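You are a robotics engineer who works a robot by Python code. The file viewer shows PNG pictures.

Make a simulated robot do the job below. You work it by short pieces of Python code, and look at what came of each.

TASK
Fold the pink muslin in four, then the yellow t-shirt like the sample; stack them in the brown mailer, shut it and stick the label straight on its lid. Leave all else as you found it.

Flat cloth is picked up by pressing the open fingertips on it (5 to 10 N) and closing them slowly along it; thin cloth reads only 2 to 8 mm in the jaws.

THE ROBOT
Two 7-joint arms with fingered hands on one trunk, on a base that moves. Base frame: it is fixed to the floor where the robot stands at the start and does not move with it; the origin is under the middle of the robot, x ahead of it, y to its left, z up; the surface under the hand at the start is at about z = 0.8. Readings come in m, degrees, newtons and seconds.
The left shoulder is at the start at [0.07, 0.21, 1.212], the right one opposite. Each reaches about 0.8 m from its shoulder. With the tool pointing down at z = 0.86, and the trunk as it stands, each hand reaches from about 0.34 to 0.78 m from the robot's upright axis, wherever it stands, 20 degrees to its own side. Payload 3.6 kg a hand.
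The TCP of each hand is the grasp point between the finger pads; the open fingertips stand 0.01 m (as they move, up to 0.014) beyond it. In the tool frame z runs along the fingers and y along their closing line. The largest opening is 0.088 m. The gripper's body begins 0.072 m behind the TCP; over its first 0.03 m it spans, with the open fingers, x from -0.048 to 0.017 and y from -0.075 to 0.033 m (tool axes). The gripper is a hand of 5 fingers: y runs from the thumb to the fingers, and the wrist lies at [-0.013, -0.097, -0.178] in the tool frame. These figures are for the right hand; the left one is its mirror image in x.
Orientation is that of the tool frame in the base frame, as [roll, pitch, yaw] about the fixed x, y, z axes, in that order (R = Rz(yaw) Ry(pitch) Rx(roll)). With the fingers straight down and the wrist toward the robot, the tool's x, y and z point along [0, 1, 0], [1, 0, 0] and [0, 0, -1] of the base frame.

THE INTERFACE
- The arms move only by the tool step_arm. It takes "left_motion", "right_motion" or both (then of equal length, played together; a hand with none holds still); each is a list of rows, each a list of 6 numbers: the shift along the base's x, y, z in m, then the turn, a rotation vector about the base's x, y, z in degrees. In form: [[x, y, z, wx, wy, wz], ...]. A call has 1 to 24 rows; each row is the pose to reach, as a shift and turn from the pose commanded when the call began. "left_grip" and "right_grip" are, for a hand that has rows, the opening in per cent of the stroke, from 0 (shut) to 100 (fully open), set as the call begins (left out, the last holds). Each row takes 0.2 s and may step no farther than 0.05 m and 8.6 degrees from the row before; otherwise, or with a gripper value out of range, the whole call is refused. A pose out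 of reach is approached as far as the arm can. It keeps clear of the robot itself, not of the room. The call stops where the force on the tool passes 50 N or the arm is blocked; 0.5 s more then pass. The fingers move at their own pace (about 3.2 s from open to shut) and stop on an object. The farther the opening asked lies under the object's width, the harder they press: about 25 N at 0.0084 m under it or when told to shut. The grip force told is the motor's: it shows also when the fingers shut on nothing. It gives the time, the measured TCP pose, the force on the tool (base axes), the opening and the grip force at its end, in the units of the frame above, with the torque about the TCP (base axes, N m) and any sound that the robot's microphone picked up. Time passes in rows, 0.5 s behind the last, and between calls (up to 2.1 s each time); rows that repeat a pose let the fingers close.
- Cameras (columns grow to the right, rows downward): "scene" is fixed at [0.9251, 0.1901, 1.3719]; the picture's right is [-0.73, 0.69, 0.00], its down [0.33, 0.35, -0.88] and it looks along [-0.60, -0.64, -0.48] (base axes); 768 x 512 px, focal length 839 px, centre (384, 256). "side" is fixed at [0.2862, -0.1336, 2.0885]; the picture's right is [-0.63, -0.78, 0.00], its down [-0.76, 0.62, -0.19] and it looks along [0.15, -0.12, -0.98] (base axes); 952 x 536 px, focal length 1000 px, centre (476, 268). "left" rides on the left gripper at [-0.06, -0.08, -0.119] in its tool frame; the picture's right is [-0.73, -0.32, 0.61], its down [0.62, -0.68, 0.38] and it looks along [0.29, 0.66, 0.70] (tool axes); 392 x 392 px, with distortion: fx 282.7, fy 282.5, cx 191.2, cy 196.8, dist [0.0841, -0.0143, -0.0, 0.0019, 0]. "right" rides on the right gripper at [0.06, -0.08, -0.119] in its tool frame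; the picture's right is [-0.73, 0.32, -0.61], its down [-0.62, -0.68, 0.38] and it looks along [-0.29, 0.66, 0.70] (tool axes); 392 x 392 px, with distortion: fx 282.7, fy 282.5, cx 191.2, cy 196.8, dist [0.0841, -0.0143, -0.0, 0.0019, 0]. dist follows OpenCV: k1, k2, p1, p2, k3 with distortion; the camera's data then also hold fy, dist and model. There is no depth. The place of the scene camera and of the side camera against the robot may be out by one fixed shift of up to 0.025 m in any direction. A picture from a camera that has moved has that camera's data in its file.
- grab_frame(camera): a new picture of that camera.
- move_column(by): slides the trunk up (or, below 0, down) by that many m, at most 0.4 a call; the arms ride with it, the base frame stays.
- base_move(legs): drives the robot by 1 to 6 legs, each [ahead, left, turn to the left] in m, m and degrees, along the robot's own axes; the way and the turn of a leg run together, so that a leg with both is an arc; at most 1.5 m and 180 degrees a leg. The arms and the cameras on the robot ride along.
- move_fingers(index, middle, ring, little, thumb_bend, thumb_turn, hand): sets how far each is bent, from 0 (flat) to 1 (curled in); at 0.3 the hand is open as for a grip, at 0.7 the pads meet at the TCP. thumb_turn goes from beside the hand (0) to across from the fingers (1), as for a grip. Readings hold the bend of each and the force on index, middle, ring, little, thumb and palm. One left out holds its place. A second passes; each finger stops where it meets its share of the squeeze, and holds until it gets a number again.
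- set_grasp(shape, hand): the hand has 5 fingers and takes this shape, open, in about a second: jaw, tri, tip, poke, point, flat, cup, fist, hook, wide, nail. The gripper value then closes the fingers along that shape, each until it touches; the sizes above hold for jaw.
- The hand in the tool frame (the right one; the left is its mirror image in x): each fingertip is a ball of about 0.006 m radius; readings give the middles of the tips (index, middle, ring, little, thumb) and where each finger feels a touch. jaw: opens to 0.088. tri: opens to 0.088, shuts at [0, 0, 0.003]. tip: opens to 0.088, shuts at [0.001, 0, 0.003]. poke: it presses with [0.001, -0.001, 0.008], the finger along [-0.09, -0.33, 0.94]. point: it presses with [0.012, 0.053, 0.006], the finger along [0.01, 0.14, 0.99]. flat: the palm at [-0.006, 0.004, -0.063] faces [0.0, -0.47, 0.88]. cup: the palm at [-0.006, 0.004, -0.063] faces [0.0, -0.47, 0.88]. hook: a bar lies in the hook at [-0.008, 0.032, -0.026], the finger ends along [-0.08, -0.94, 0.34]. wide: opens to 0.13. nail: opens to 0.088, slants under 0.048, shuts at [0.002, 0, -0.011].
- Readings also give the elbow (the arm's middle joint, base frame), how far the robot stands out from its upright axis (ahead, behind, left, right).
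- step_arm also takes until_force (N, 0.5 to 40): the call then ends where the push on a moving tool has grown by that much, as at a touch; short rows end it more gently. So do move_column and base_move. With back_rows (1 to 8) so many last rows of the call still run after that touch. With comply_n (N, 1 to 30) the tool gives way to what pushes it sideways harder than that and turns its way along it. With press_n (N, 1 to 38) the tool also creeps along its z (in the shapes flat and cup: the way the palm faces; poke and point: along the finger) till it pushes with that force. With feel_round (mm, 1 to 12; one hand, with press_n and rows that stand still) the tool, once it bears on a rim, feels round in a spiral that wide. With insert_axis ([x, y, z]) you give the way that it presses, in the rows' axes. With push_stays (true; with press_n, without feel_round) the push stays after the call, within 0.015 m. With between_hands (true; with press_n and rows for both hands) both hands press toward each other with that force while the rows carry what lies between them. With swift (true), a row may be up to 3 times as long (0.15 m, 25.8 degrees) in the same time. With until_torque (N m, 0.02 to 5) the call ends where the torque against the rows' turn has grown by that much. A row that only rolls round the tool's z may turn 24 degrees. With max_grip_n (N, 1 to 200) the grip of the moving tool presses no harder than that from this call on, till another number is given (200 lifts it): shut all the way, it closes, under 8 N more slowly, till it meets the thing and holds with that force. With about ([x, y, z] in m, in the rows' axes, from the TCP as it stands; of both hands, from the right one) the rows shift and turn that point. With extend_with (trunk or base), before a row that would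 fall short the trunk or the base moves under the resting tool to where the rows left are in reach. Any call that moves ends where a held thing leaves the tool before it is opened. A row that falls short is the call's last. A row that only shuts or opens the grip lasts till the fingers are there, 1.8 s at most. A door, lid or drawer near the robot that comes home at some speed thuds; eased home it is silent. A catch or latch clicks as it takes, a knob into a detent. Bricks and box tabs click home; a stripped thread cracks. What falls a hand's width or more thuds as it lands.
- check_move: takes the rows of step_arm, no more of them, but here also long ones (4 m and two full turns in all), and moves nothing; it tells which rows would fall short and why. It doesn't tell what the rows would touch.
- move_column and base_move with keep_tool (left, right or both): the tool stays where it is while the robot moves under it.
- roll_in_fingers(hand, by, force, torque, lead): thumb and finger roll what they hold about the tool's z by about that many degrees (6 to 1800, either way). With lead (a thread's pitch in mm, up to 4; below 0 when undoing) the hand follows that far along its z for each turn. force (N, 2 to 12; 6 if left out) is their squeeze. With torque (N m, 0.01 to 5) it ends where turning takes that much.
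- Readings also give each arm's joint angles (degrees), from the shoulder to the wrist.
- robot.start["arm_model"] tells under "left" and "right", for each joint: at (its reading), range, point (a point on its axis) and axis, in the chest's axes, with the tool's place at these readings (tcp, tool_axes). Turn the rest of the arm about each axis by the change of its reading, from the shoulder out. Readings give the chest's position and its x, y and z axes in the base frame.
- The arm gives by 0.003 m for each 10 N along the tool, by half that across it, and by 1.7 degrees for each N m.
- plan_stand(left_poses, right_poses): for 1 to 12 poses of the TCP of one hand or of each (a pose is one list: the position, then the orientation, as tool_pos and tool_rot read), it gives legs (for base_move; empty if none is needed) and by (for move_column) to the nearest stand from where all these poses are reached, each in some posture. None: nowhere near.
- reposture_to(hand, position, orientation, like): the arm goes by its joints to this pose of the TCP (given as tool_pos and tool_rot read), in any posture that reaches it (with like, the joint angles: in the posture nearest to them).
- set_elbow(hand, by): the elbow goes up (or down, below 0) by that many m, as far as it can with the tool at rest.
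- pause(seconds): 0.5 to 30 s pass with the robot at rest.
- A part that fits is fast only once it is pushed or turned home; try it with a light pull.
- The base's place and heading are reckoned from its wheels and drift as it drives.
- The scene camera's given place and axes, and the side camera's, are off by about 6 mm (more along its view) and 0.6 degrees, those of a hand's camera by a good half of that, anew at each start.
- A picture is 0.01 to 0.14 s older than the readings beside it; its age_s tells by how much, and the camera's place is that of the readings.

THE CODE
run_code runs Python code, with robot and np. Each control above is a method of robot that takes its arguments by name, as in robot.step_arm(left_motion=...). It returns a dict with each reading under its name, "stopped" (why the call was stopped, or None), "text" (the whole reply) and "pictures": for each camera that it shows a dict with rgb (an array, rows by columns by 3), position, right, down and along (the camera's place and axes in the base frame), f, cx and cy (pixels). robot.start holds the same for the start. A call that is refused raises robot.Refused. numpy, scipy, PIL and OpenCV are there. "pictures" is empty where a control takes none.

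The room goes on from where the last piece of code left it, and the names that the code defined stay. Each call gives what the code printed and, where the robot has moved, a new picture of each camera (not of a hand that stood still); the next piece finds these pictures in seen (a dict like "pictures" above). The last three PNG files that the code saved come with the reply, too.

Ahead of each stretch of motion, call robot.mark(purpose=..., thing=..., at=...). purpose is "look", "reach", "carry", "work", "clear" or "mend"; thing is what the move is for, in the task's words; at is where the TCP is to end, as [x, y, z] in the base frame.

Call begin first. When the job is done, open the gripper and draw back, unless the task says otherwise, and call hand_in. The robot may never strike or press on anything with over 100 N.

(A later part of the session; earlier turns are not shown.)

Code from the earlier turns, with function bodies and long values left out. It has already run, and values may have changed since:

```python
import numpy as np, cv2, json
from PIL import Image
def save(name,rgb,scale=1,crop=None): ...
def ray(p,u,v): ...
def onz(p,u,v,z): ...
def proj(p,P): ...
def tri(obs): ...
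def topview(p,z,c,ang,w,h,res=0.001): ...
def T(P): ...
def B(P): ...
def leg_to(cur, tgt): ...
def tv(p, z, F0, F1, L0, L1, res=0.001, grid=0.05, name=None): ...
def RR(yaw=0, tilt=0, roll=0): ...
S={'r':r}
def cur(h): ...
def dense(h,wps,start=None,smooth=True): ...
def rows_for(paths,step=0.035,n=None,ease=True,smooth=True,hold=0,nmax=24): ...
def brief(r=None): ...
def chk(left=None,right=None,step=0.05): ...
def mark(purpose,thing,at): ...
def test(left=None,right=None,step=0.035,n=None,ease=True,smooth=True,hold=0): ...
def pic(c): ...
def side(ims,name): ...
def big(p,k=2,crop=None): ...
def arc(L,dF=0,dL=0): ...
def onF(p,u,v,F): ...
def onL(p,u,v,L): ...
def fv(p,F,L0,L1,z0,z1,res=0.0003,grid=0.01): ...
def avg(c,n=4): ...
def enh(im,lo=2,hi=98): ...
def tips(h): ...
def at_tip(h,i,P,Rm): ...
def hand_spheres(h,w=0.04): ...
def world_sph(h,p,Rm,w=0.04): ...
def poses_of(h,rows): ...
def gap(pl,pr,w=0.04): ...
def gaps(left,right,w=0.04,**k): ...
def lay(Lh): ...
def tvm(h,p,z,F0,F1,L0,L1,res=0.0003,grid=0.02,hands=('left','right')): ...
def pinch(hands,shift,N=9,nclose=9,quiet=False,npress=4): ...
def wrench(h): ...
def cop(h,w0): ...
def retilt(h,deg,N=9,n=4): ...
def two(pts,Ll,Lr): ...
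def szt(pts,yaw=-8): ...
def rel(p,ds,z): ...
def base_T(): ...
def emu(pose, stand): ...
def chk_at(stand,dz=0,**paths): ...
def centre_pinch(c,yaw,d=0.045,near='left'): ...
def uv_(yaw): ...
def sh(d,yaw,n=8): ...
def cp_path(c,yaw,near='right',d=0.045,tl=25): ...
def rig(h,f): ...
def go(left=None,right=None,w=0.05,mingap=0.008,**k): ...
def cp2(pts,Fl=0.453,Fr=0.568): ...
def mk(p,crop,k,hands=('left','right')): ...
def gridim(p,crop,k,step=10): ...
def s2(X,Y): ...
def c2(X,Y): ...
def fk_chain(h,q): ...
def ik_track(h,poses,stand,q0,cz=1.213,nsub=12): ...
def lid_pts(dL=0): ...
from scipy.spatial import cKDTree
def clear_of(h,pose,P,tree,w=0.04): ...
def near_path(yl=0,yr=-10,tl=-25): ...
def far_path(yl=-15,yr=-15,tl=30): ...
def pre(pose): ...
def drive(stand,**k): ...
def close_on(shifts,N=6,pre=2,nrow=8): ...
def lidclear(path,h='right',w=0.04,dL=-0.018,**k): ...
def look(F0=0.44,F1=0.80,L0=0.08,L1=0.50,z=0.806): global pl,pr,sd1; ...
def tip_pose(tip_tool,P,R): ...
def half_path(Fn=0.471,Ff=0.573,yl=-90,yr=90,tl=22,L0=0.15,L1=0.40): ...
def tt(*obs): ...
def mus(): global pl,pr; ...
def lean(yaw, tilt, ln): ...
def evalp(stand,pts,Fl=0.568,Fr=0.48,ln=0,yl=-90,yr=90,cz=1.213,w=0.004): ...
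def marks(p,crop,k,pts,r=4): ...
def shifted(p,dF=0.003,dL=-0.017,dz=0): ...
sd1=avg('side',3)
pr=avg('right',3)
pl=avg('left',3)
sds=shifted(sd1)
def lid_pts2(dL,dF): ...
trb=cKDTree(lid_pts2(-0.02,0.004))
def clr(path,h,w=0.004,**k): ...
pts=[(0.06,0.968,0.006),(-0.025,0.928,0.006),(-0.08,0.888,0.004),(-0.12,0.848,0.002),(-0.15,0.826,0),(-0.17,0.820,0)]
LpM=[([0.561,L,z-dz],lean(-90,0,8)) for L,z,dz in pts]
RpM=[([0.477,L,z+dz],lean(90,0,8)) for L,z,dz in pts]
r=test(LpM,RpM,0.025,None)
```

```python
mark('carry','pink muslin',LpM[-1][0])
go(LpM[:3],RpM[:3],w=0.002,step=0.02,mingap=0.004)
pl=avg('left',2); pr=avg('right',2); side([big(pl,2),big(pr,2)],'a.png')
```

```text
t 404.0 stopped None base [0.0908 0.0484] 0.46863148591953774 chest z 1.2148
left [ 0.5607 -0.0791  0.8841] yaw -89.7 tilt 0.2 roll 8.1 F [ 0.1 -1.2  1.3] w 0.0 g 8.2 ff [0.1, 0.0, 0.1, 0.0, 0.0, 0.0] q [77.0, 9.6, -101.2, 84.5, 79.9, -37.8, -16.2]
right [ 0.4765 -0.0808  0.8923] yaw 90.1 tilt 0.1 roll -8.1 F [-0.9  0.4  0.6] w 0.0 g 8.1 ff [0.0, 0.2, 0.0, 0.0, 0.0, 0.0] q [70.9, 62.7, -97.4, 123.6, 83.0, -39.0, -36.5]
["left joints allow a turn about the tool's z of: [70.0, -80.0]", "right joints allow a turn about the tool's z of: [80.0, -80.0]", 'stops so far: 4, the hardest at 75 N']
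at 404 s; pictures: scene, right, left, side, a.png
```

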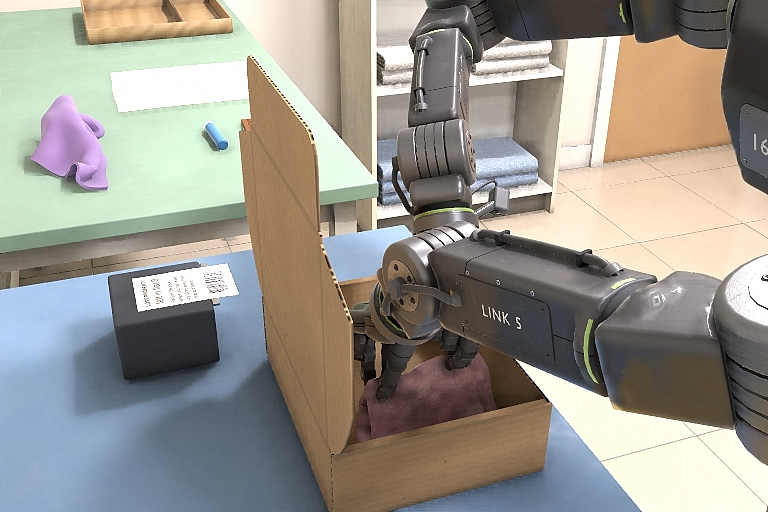

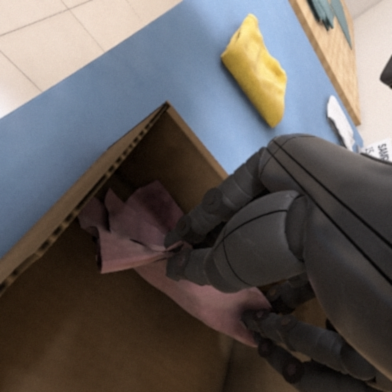

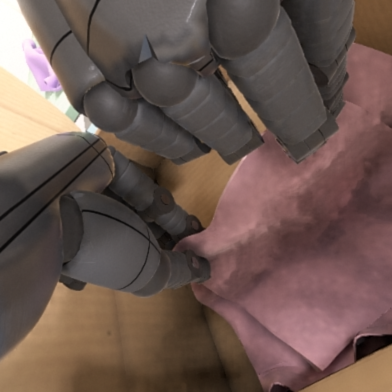

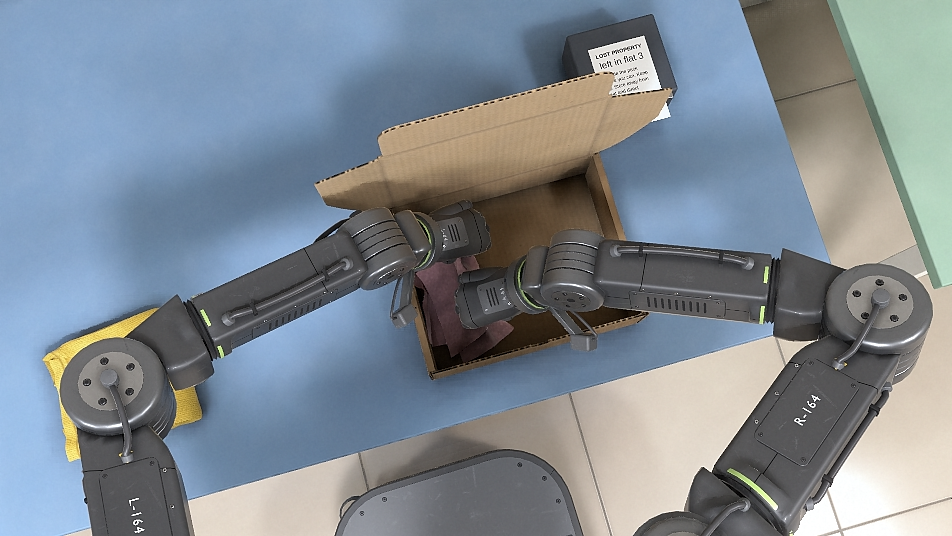

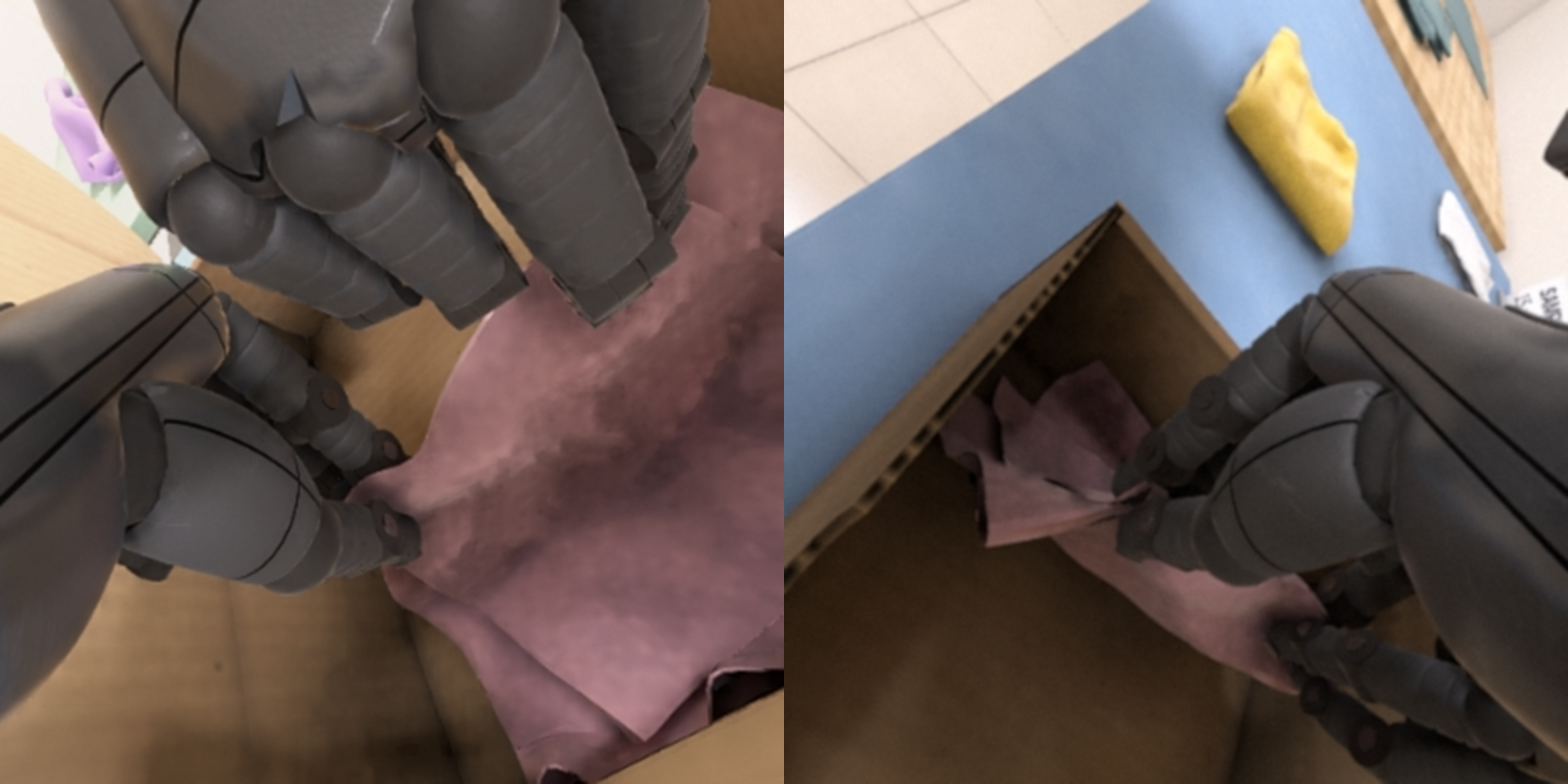

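```python
mark('carry','pink muslin',LpM[-1][0])
pts=[(-0.12,0.858,0.002),(-0.155,0.833,0),(-0.175,0.821,0)]
LpM=[([0.562,L,z-dz],lean(-90,0,7)) for L,z,dz in pts]; RpM=[([0.478,L,z+dz],lean(90,0,7)) for L,z,dz in pts]
go(LpM,RpM,w=0.002,step=0.014,mingap=0.004)
pl=avg('left',3); pr=avg('right',3); sd1=avg('side',3); side([enh(big(pl,2)),enh(big(pr,2))],'a.png')
side([enh(tvm('right',pr,0.808,0.40,0.66,-0.29,0.02,res=0.0005)),enh(tv(shifted(sd1),0.808,0.40,0.66,-0.29,0.02,0.0005,grid=0.02,name='x.png') or Image.open('x.png'))],'b.png')
```

```text
t 407.6 stopped None base [0.0908 0.0484] 0.46863148591953774 chest z 1.214
left [ 0.5618 -0.1753  0.8209] yaw -90.4 tilt -0.5 roll 6.8 F [-0.6 -0.4  1.3] w 0.0 g 7.7 ff [0.0, 0.0, 0.0, 0.0, 0.0, 0.0] q [63.7, -12.2, -94.0, 52.2, 80.7, -40.3, -32.0]
right [ 0.4779 -0.173   0.8203] yaw 90.1 tilt 0.2 roll -6.8 F [-1.  -1.   1.3] w 0.0 g 7.8 ff [0.0, 0.0, 0.0, 0.0, 0.0, 0.0] q [61.0, 69.7, -97.1, 110.1, 102.8, -34.9, -70.2]
["left joints allow a turn about the tool's z of: [20.0, -10.0]", "right joints allow a turn about the tool's z of: [20.0, -70.0]", 'stops so far: 4, the hardest at 75 N']
at 408 s; pictures: scene, right, left, side, a.png, x.png, b.png
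```

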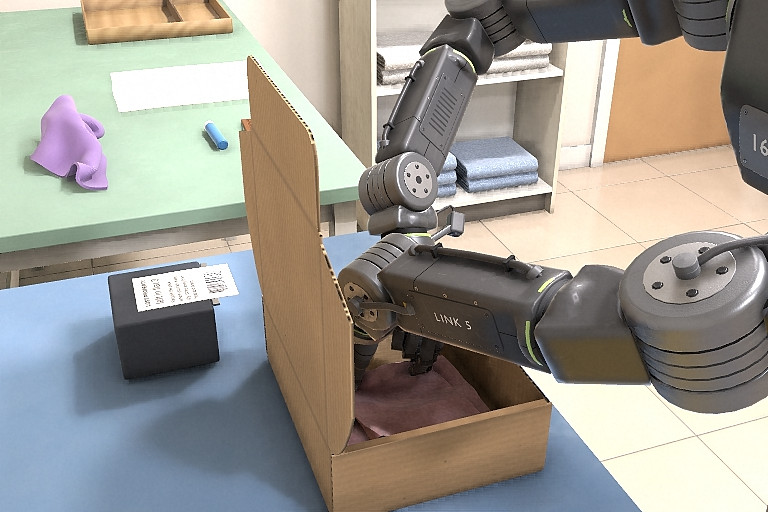

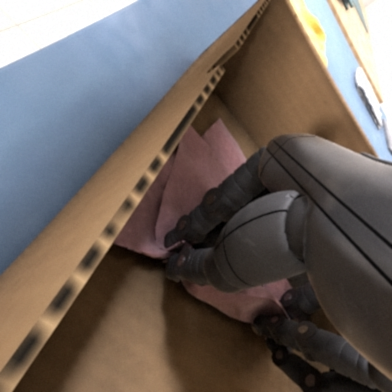

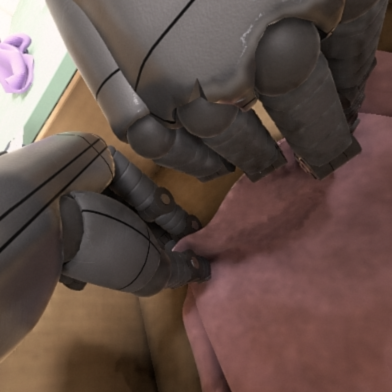

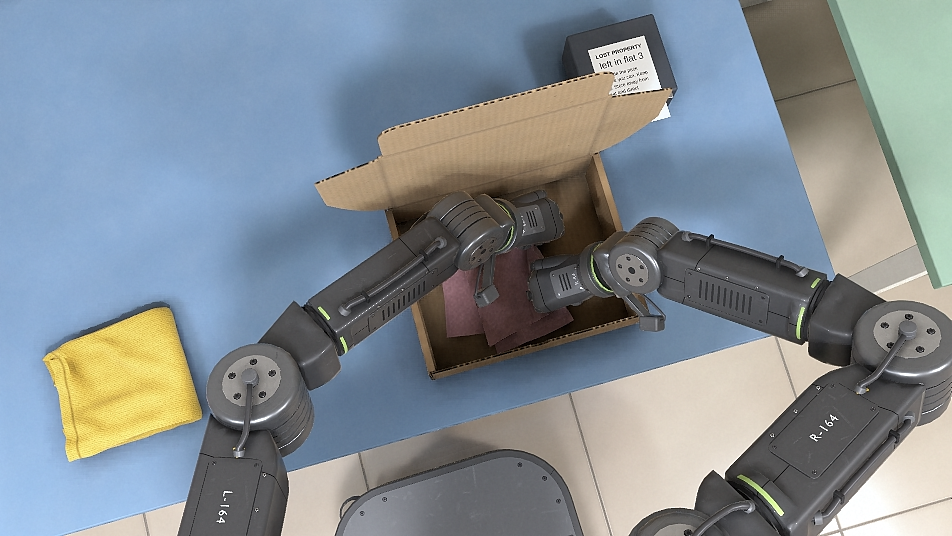

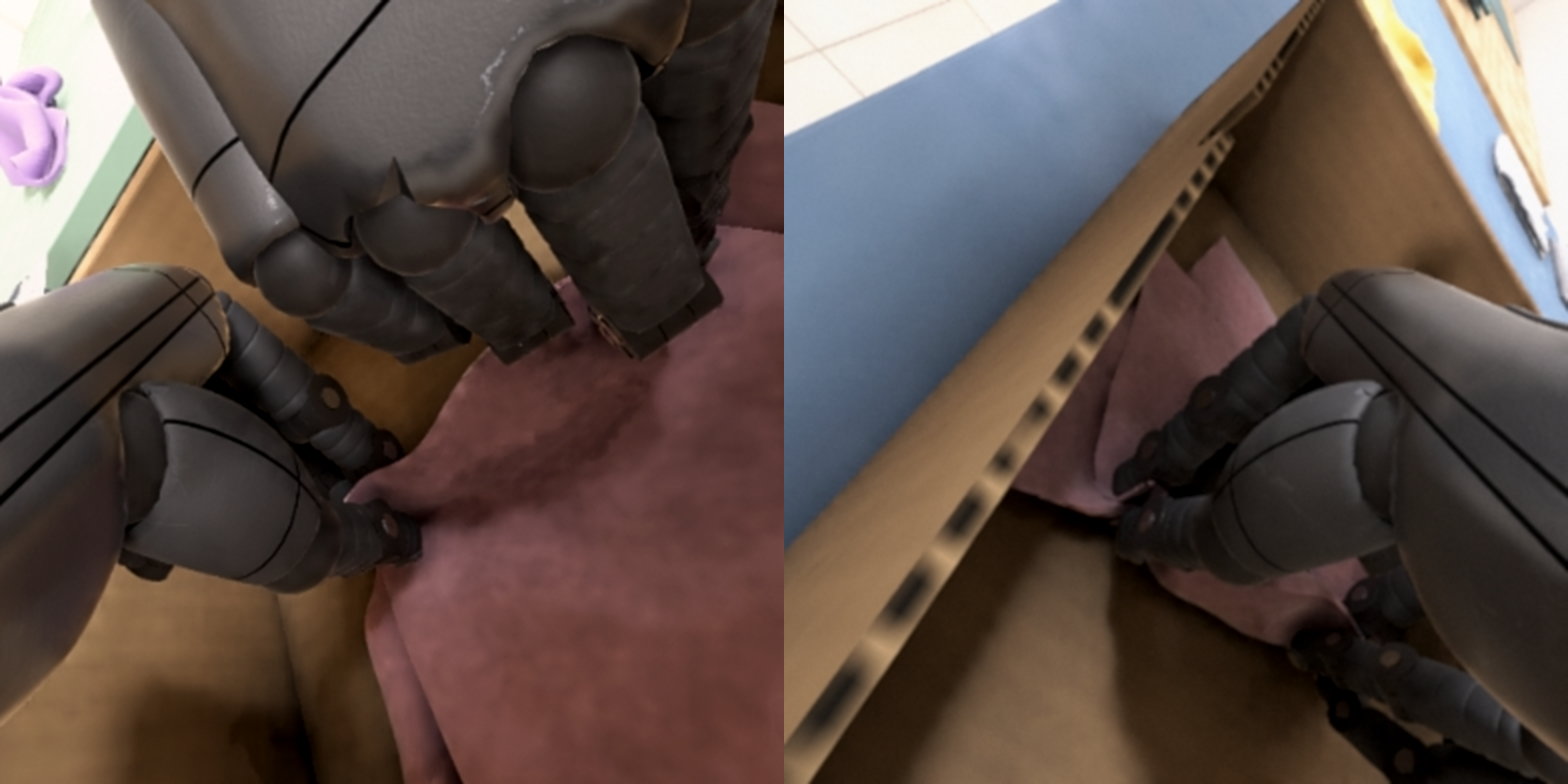

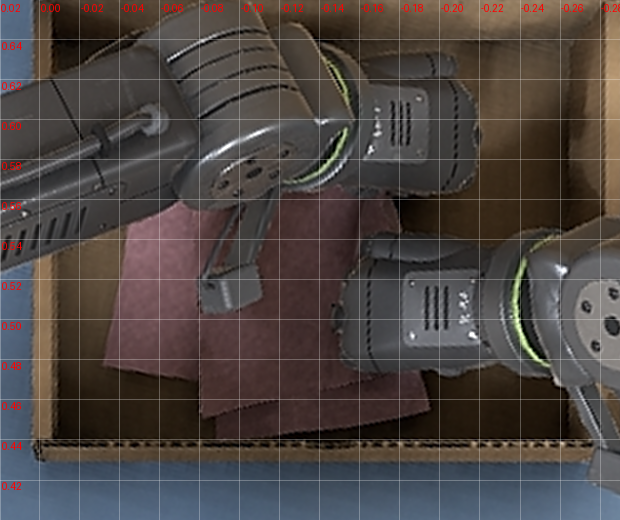

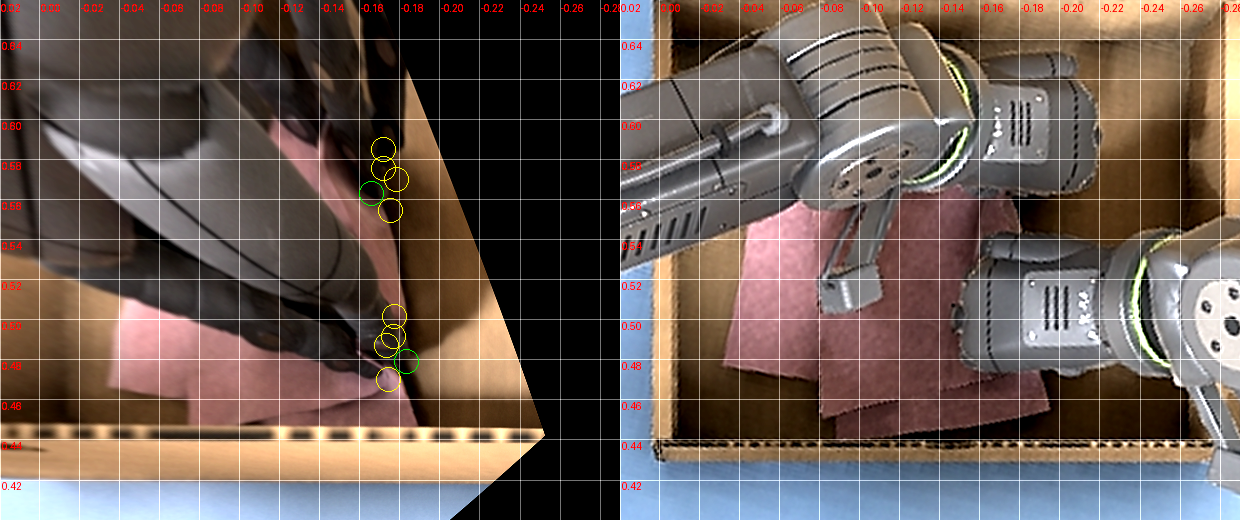

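```python
side([enh(tvm('left',pl,0.809,0.50,0.66,-0.24,-0.06,res=0.0003)),enh(tv(shifted(sd1),0.808,0.42,0.58,-0.22,-0.01,0.0003,grid=0.01,name='x.png') or Image.open('x.png'))],'b.png')
sc1=avg('scene',4); enh(big(sc1,6,(330,330,520,460))).save('c.png')
pts=[(0.022,-0.015)]
Lq=[([0.562+0.02,-0.175-0.015,0.824],lean(-90,3,13))]; Rq=[([0.478+0.02,-0.173-0.015,0.824],lean(90,-5,13))]
print(clr(Lq,'left',n=3),clr(Rq,'right',n=3),gaps(Lq,Rq,w=0.002,n=3)); r=test(Lq,Rq,0.01,None); print(r[1],r[2])
```

```text
[[0.026 0.023 0.017]
 [0.037 0.036 0.036]] [[0.025 0.029 0.033]
 [0.068 0.071 0.074]] [0.016, 0.015, 0.014]
True ['every row is in reach']
at 408 s; pictures: scene, side, x.png, b.png, c.png
```

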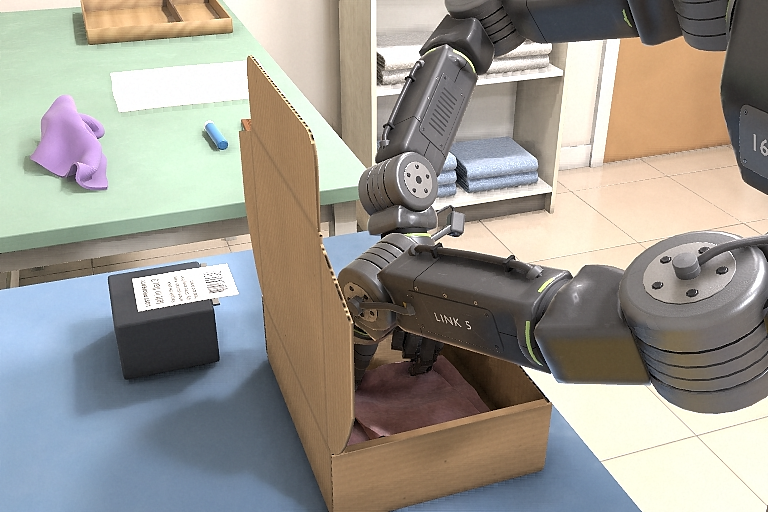

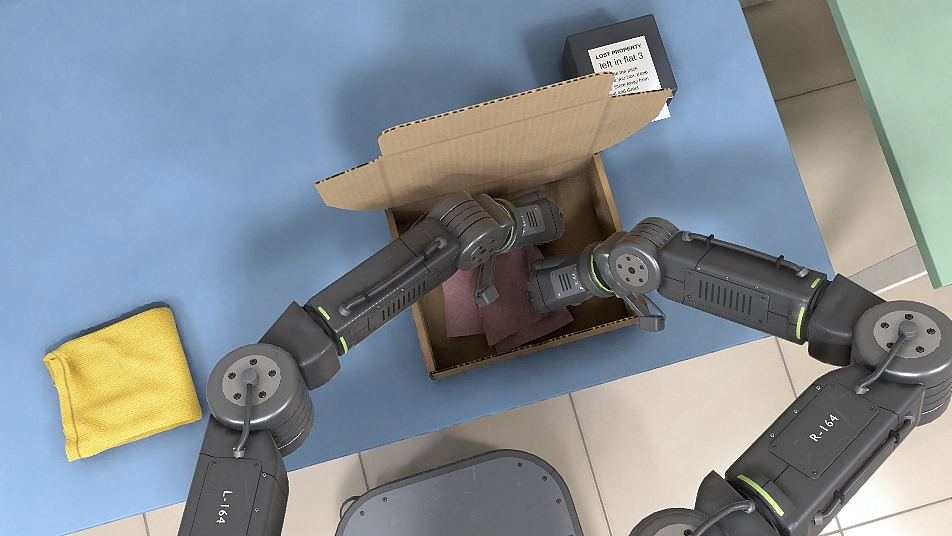

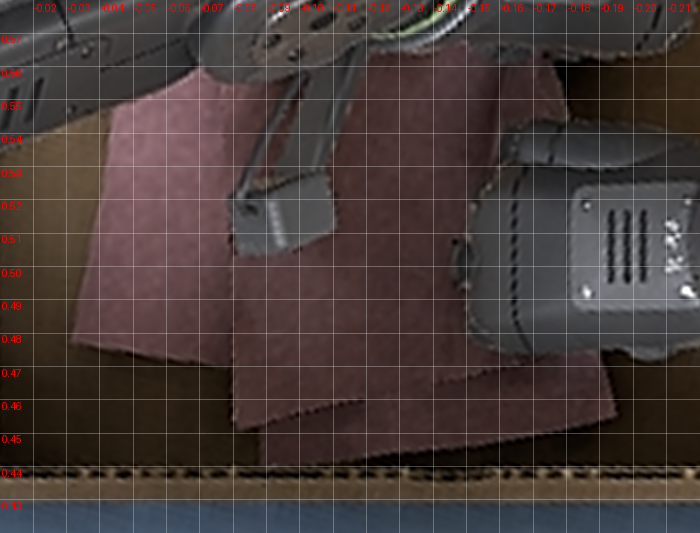

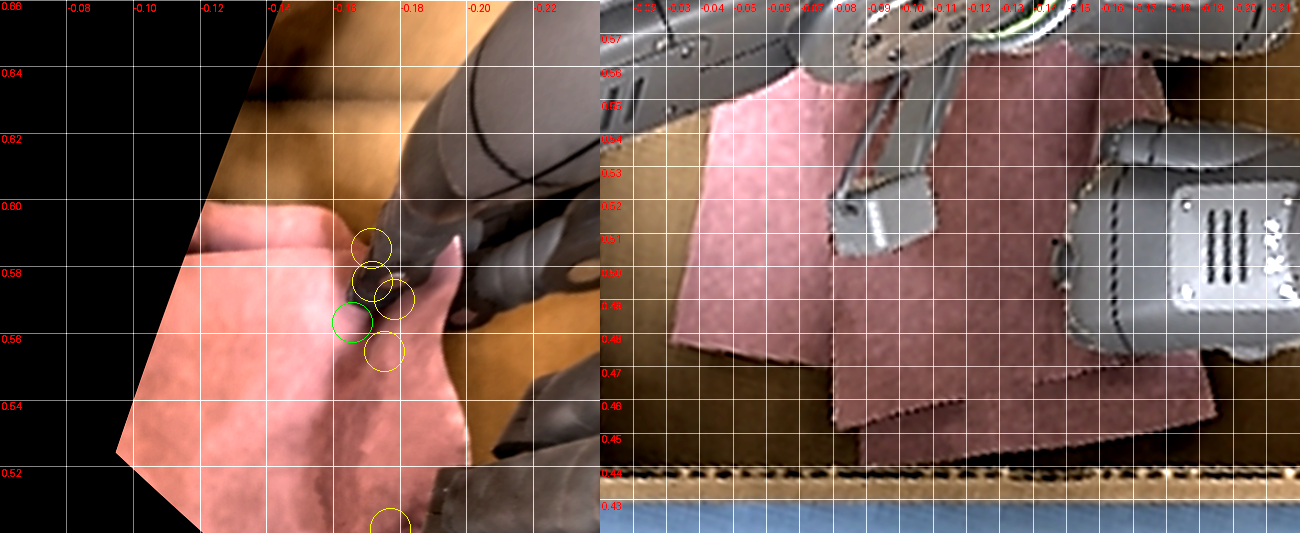

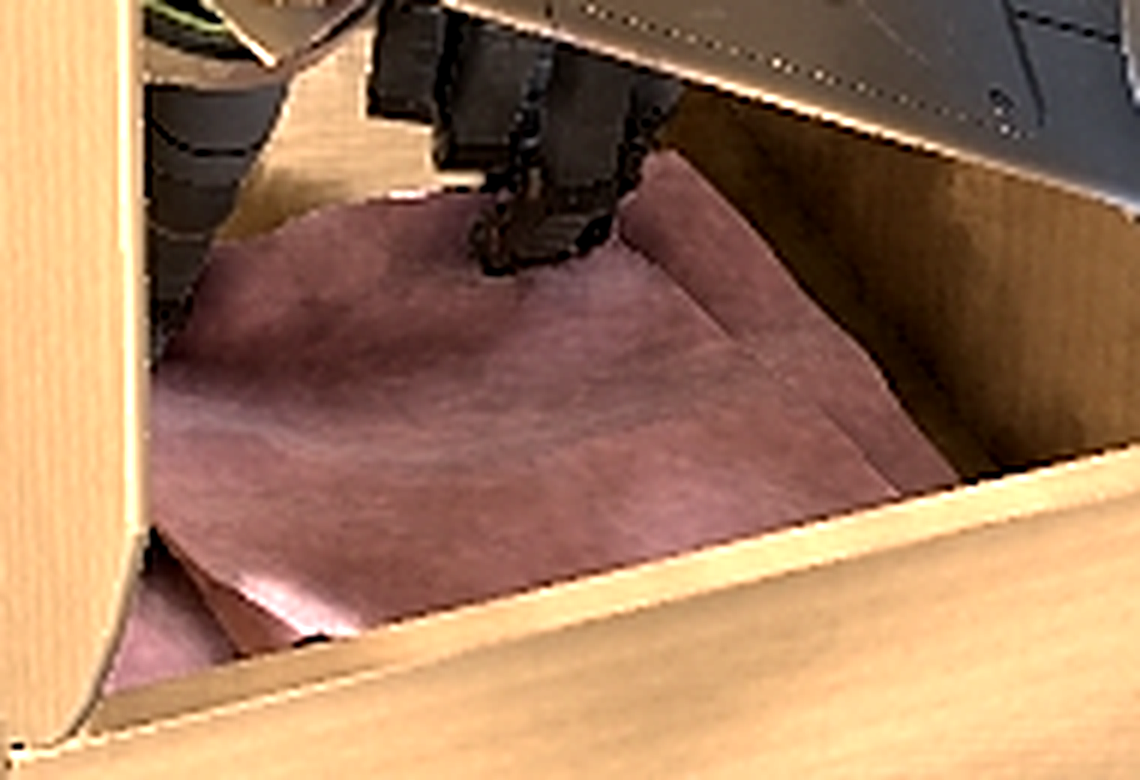

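```python
Lq=[([0.582,-0.188,0.822],lean(-90,4,13))]; Rq=[([0.498,-0.186,0.822],lean(90,-6,13))]
Lr=[([0.582,-0.192,0.826],lean(-90,4,13)),([0.580,-0.196,0.84],lean(-90,4,13)),([0.575,-0.19,0.875],lean(-90,2,13))]
Rr=[([0.498,-0.190,0.826],lean(90,-6,13)),([0.496,-0.194,0.84],lean(90,-6,13)),([0.491,-0.188,0.875],lean(90,-3,13))]
print(clr(Lq+Lr,'left',w=0.045,n=10),clr(Rq+Rr,'right',w=0.045,n=10),gaps(Lq+Lr,Rq+Rr,w=0.045,n=10)); r=test(Lq+Lr,Rq+Rr,0.01,None); print(r[1],r[2])
```

```text
[[0.025 0.022 0.02  0.018 0.017 0.019 0.02  0.022 0.024 0.024]
 [0.035 0.033 0.032 0.033 0.035 0.037 0.039 0.041 0.042 0.043]] [[0.024 0.028 0.031 0.032 0.033 0.027 0.026 0.03  0.033 0.035]
 [0.065 0.067 0.069 0.071 0.074 0.086 0.098 0.109 0.117 0.122]] [0.016, 0.016, 0.015, 0.014, 0.014, 0.014, 0.014, 0.014, 0.014, 0.014]
True ['every row is in reach']
at 408 s; pictures: scene, side
```

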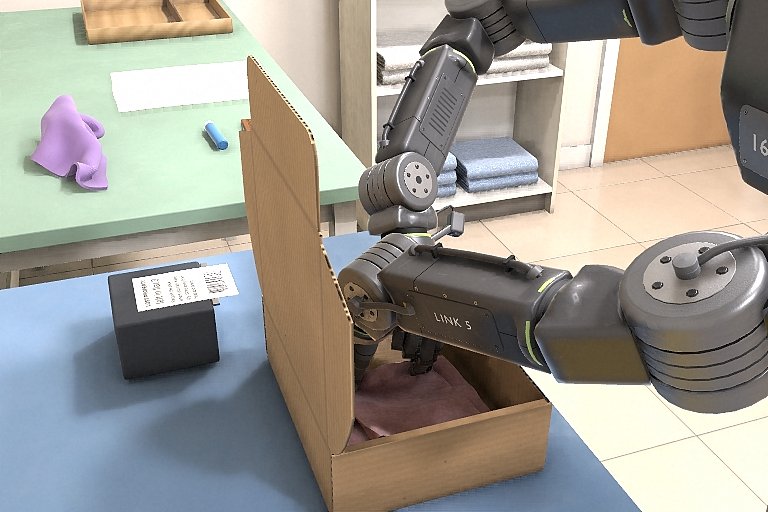

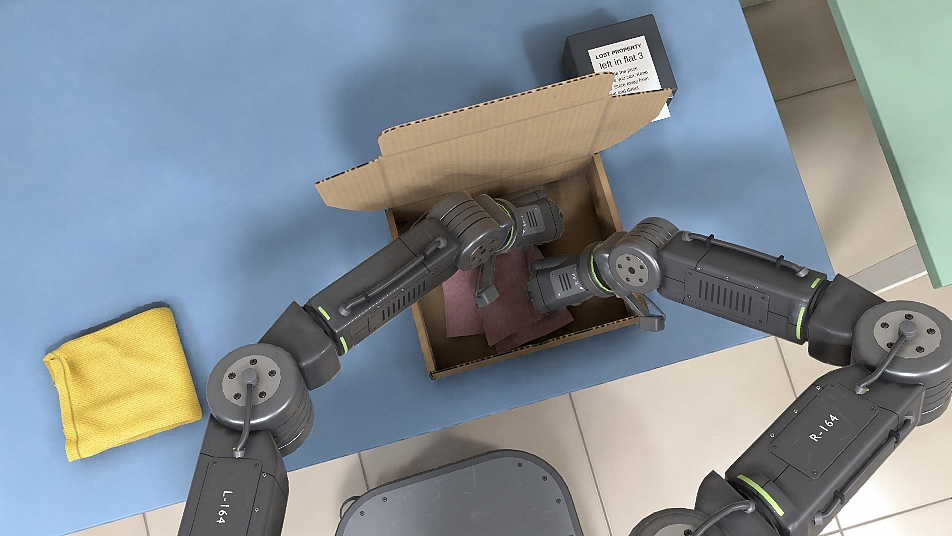

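```python
mark('carry','pink muslin',Lq[-1][0])
go(Lq,Rq,w=0.002,n=4,mingap=0.004,quiet=True)
mark('clear','pink muslin',Lr[-1][0])
go(Lr[:1],Rr[:1],w=0.045,n=4,ease=False,mingap=0.004,left_grip=50,right_grip=50,quiet=True)
go(Lr[1:],Rr[1:],w=0.045,n=5,mingap=0.004)
def boxlook(z=0.808,name='b.png'):
    global pl,pr,sd1
    pl=avg('left',3); pr=avg('right',3); sd1=avg('side',4); side([enh(big(pl,2)),enh(big(pr,2))],'a.png')
    tv(shifted(sd1),z,0.42,0.65,-0.28,0.01,0.0004,grid=0.02,name='x.png')
    side([enh(tvm('right',pr,z,0.42,0.65,-0.28,0.01,res=0.0004)),enh(Image.open('x.png'))],name)
boxlook()
```

```text
t 411.8 stopped None base [0.0908 0.0484] 0.46863148591953774 chest z 1.2138
left [ 0.575  -0.19    0.8747] yaw -90.2 tilt 2.0 roll 12.6 F [ 0.5 -0.6  1. ] w 0.0435 g 0.1 ff [0.1, 0.1, 0.0, 0.0, 0.1, 0.1] q [69.6, -10.6, -94.3, 59.9, 75.4, -39.0, -23.8]
right [ 0.4909 -0.1874  0.8746] yaw 90.0 tilt -2.9 roll -13.0 F [-0.8 -0.6  0.6] w 0.0442 g 0.0 ff [0.1, 0.0, 0.0, 0.0, 0.0, 0.0] q [66.1, 76.0, -94.3, 118.2, 95.0, -37.8, -62.7]
["left joints allow a turn about the tool's z of: [30.0, -70.0]", "right joints allow a turn about the tool's z of: [20.0, -80.0]", 'stops so far: 4, the hardest at 75 N']
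at 412 s; pictures: scene, right, left, side, a.png, x.png, b.png
```

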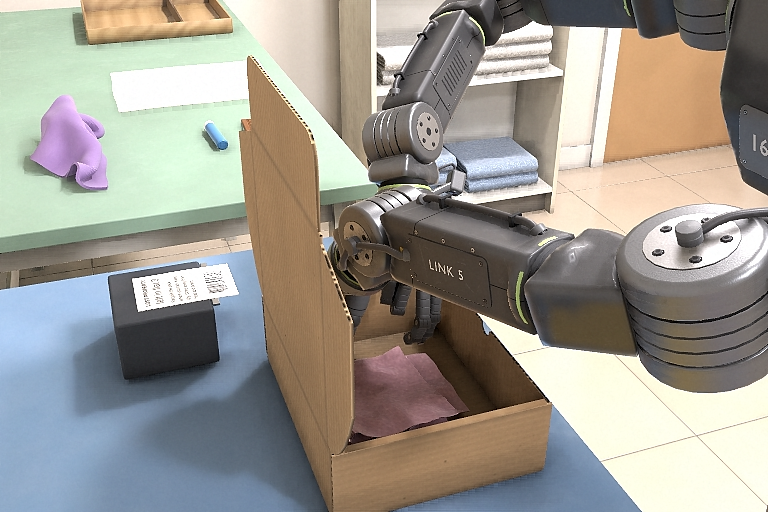

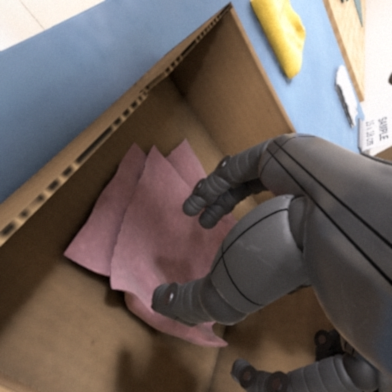

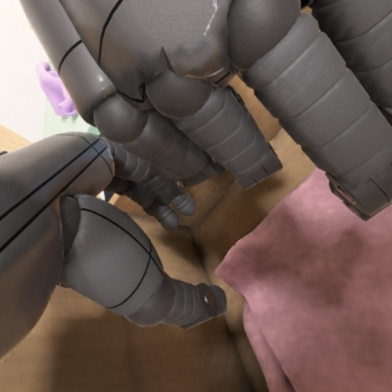

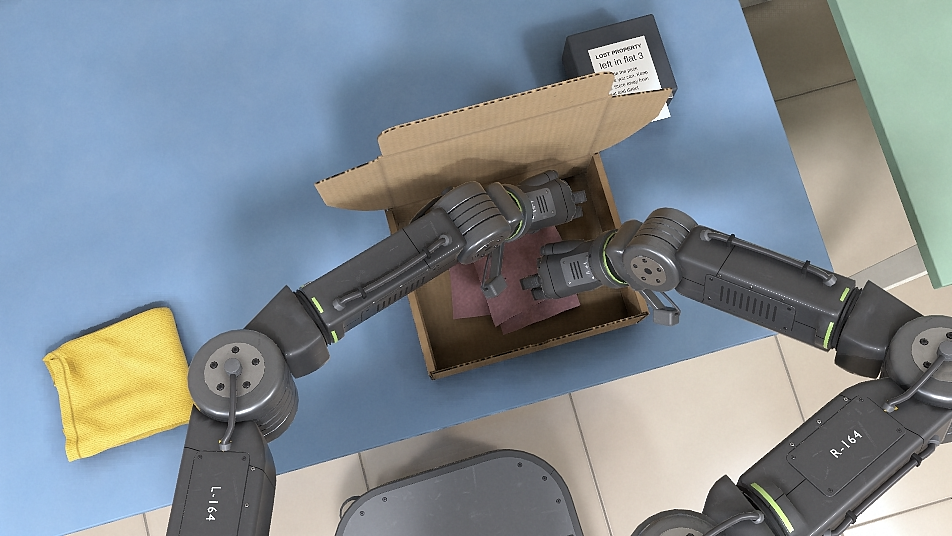

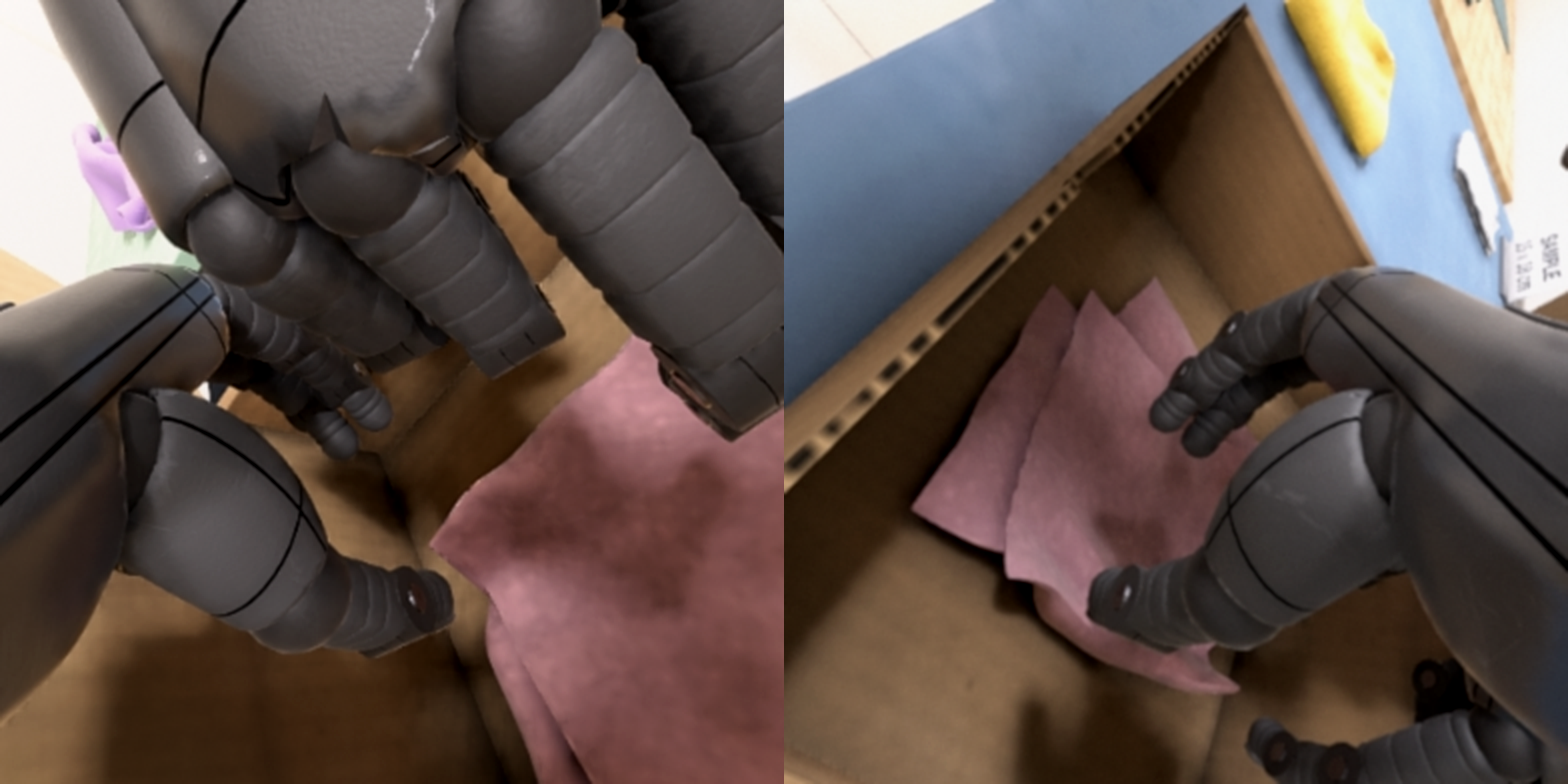

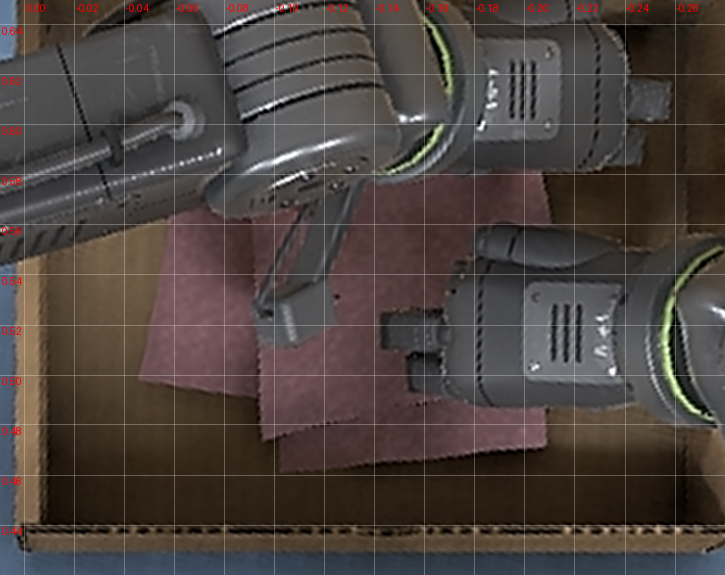

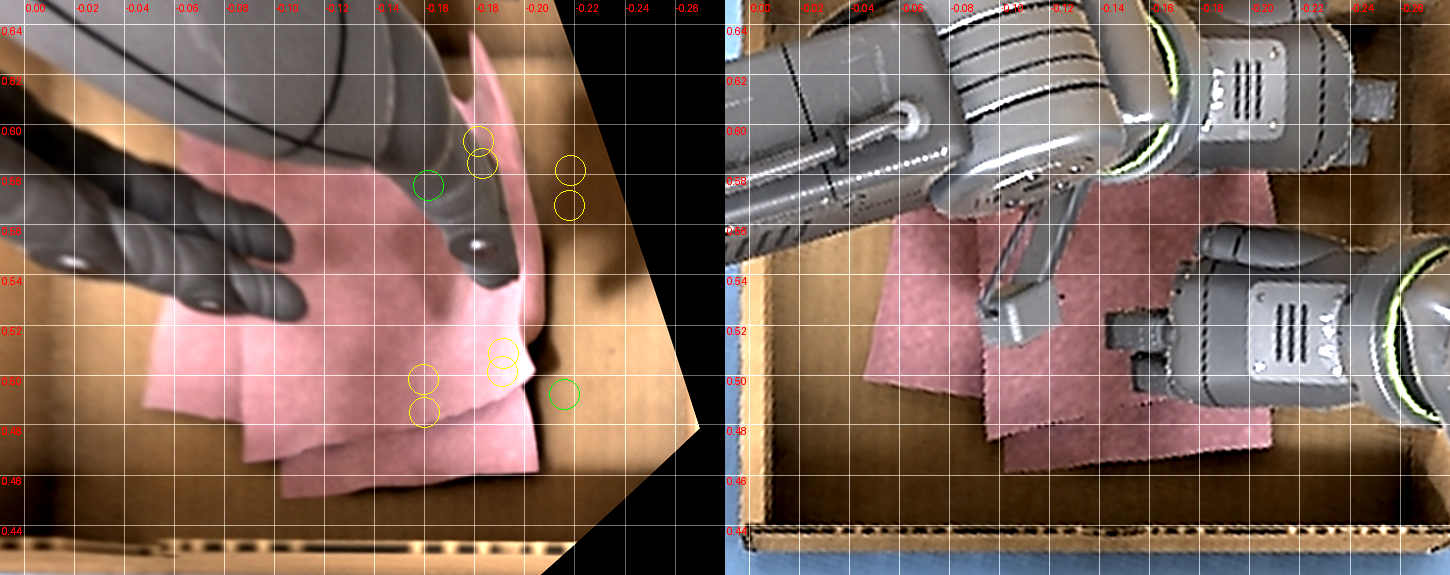

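```python
trb=cKDTree(lid_pts2(-0.019,-0.006))
def shifted(p,dF=-0.005,dL=-0.018,dz=0):
    q=dict(p); q['position']=list(np.array(p['position'])+B(np.array([dF,dL,dz]))); return q
Lp=[([0.565,-0.17,0.925],lean(-90,0,13)),([0.555,-0.04,0.96],lean(-90,0,12)),([0.555,0.16,0.95],lean(-90,0,6))]
Rp=[([0.478,-0.18,0.875],lean(90,-2,12)),([0.466,-0.155,0.87],lean(90,0,6)),([0.463,-0.134,0.855],lean(90,0.3,0))]
print(clr(Lp,'left',w=0.045),clr(Rp,'right',w=0.045),gaps(Lp,Rp,w=0.045))
mark('mend','pink muslin',Rp[-1][0])
go(Lp,Rp,w=0.045,mingap=0.004,right_grip=36)
boxlook(0.806)
```

```text
[[0.017 0.02  0.025 0.028 0.031 0.033 0.033 0.033 0.033 0.033 0.033 0.047
  0.062 0.072]
 [0.034 0.039 0.044 0.047 0.05  0.06  0.074 0.08  0.092 0.109 0.131 0.153
  0.169 0.179]] [[0.035 0.03  0.029]
 [0.12  0.113 0.101]] [0.019, 0.023, 0.03, 0.035, 0.04, 0.055, 0.074, 0.096, 0.12, 0.146, 0.173, 0.198, 0.217, 0.227]
t 415.1 stopped None base [0.0908 0.0484] 0.46863148591953774 chest z 1.2132
left [0.5539 0.1604 0.9506] yaw -89.8 tilt 0.2 roll 6.2 F [-0.4 -1.9  0.7] w 0.0435 g 0.1 ff [0.0, 0.1, 0.0, 0.0, 0.0, 0.1] q [75.6, 51.6, -87.2, 108.7, 97.7, -51.3, -42.3]
right [ 0.4636 -0.1338  0.855 ] yaw 90.1 tilt 0.5 roll -0.1 F [-0.9 -1.2  1.1] w 0.0326 g 0.1 ff [0.0, 0.0, 0.0, 0.0, 0.1, 0.0] q [66.6, 67.2, -97.7, 115.3, 101.2, -41.3, -56.8]
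["left joints allow a turn about the tool's z of: [140.0, -90.0]", "right joints allow a turn about the tool's z of: [90.0, -180.0]", 'stops so far: 4, the hardest at 75 N']
at 415 s; pictures: scene, right, left, side, a.png, x.png, b.png
```

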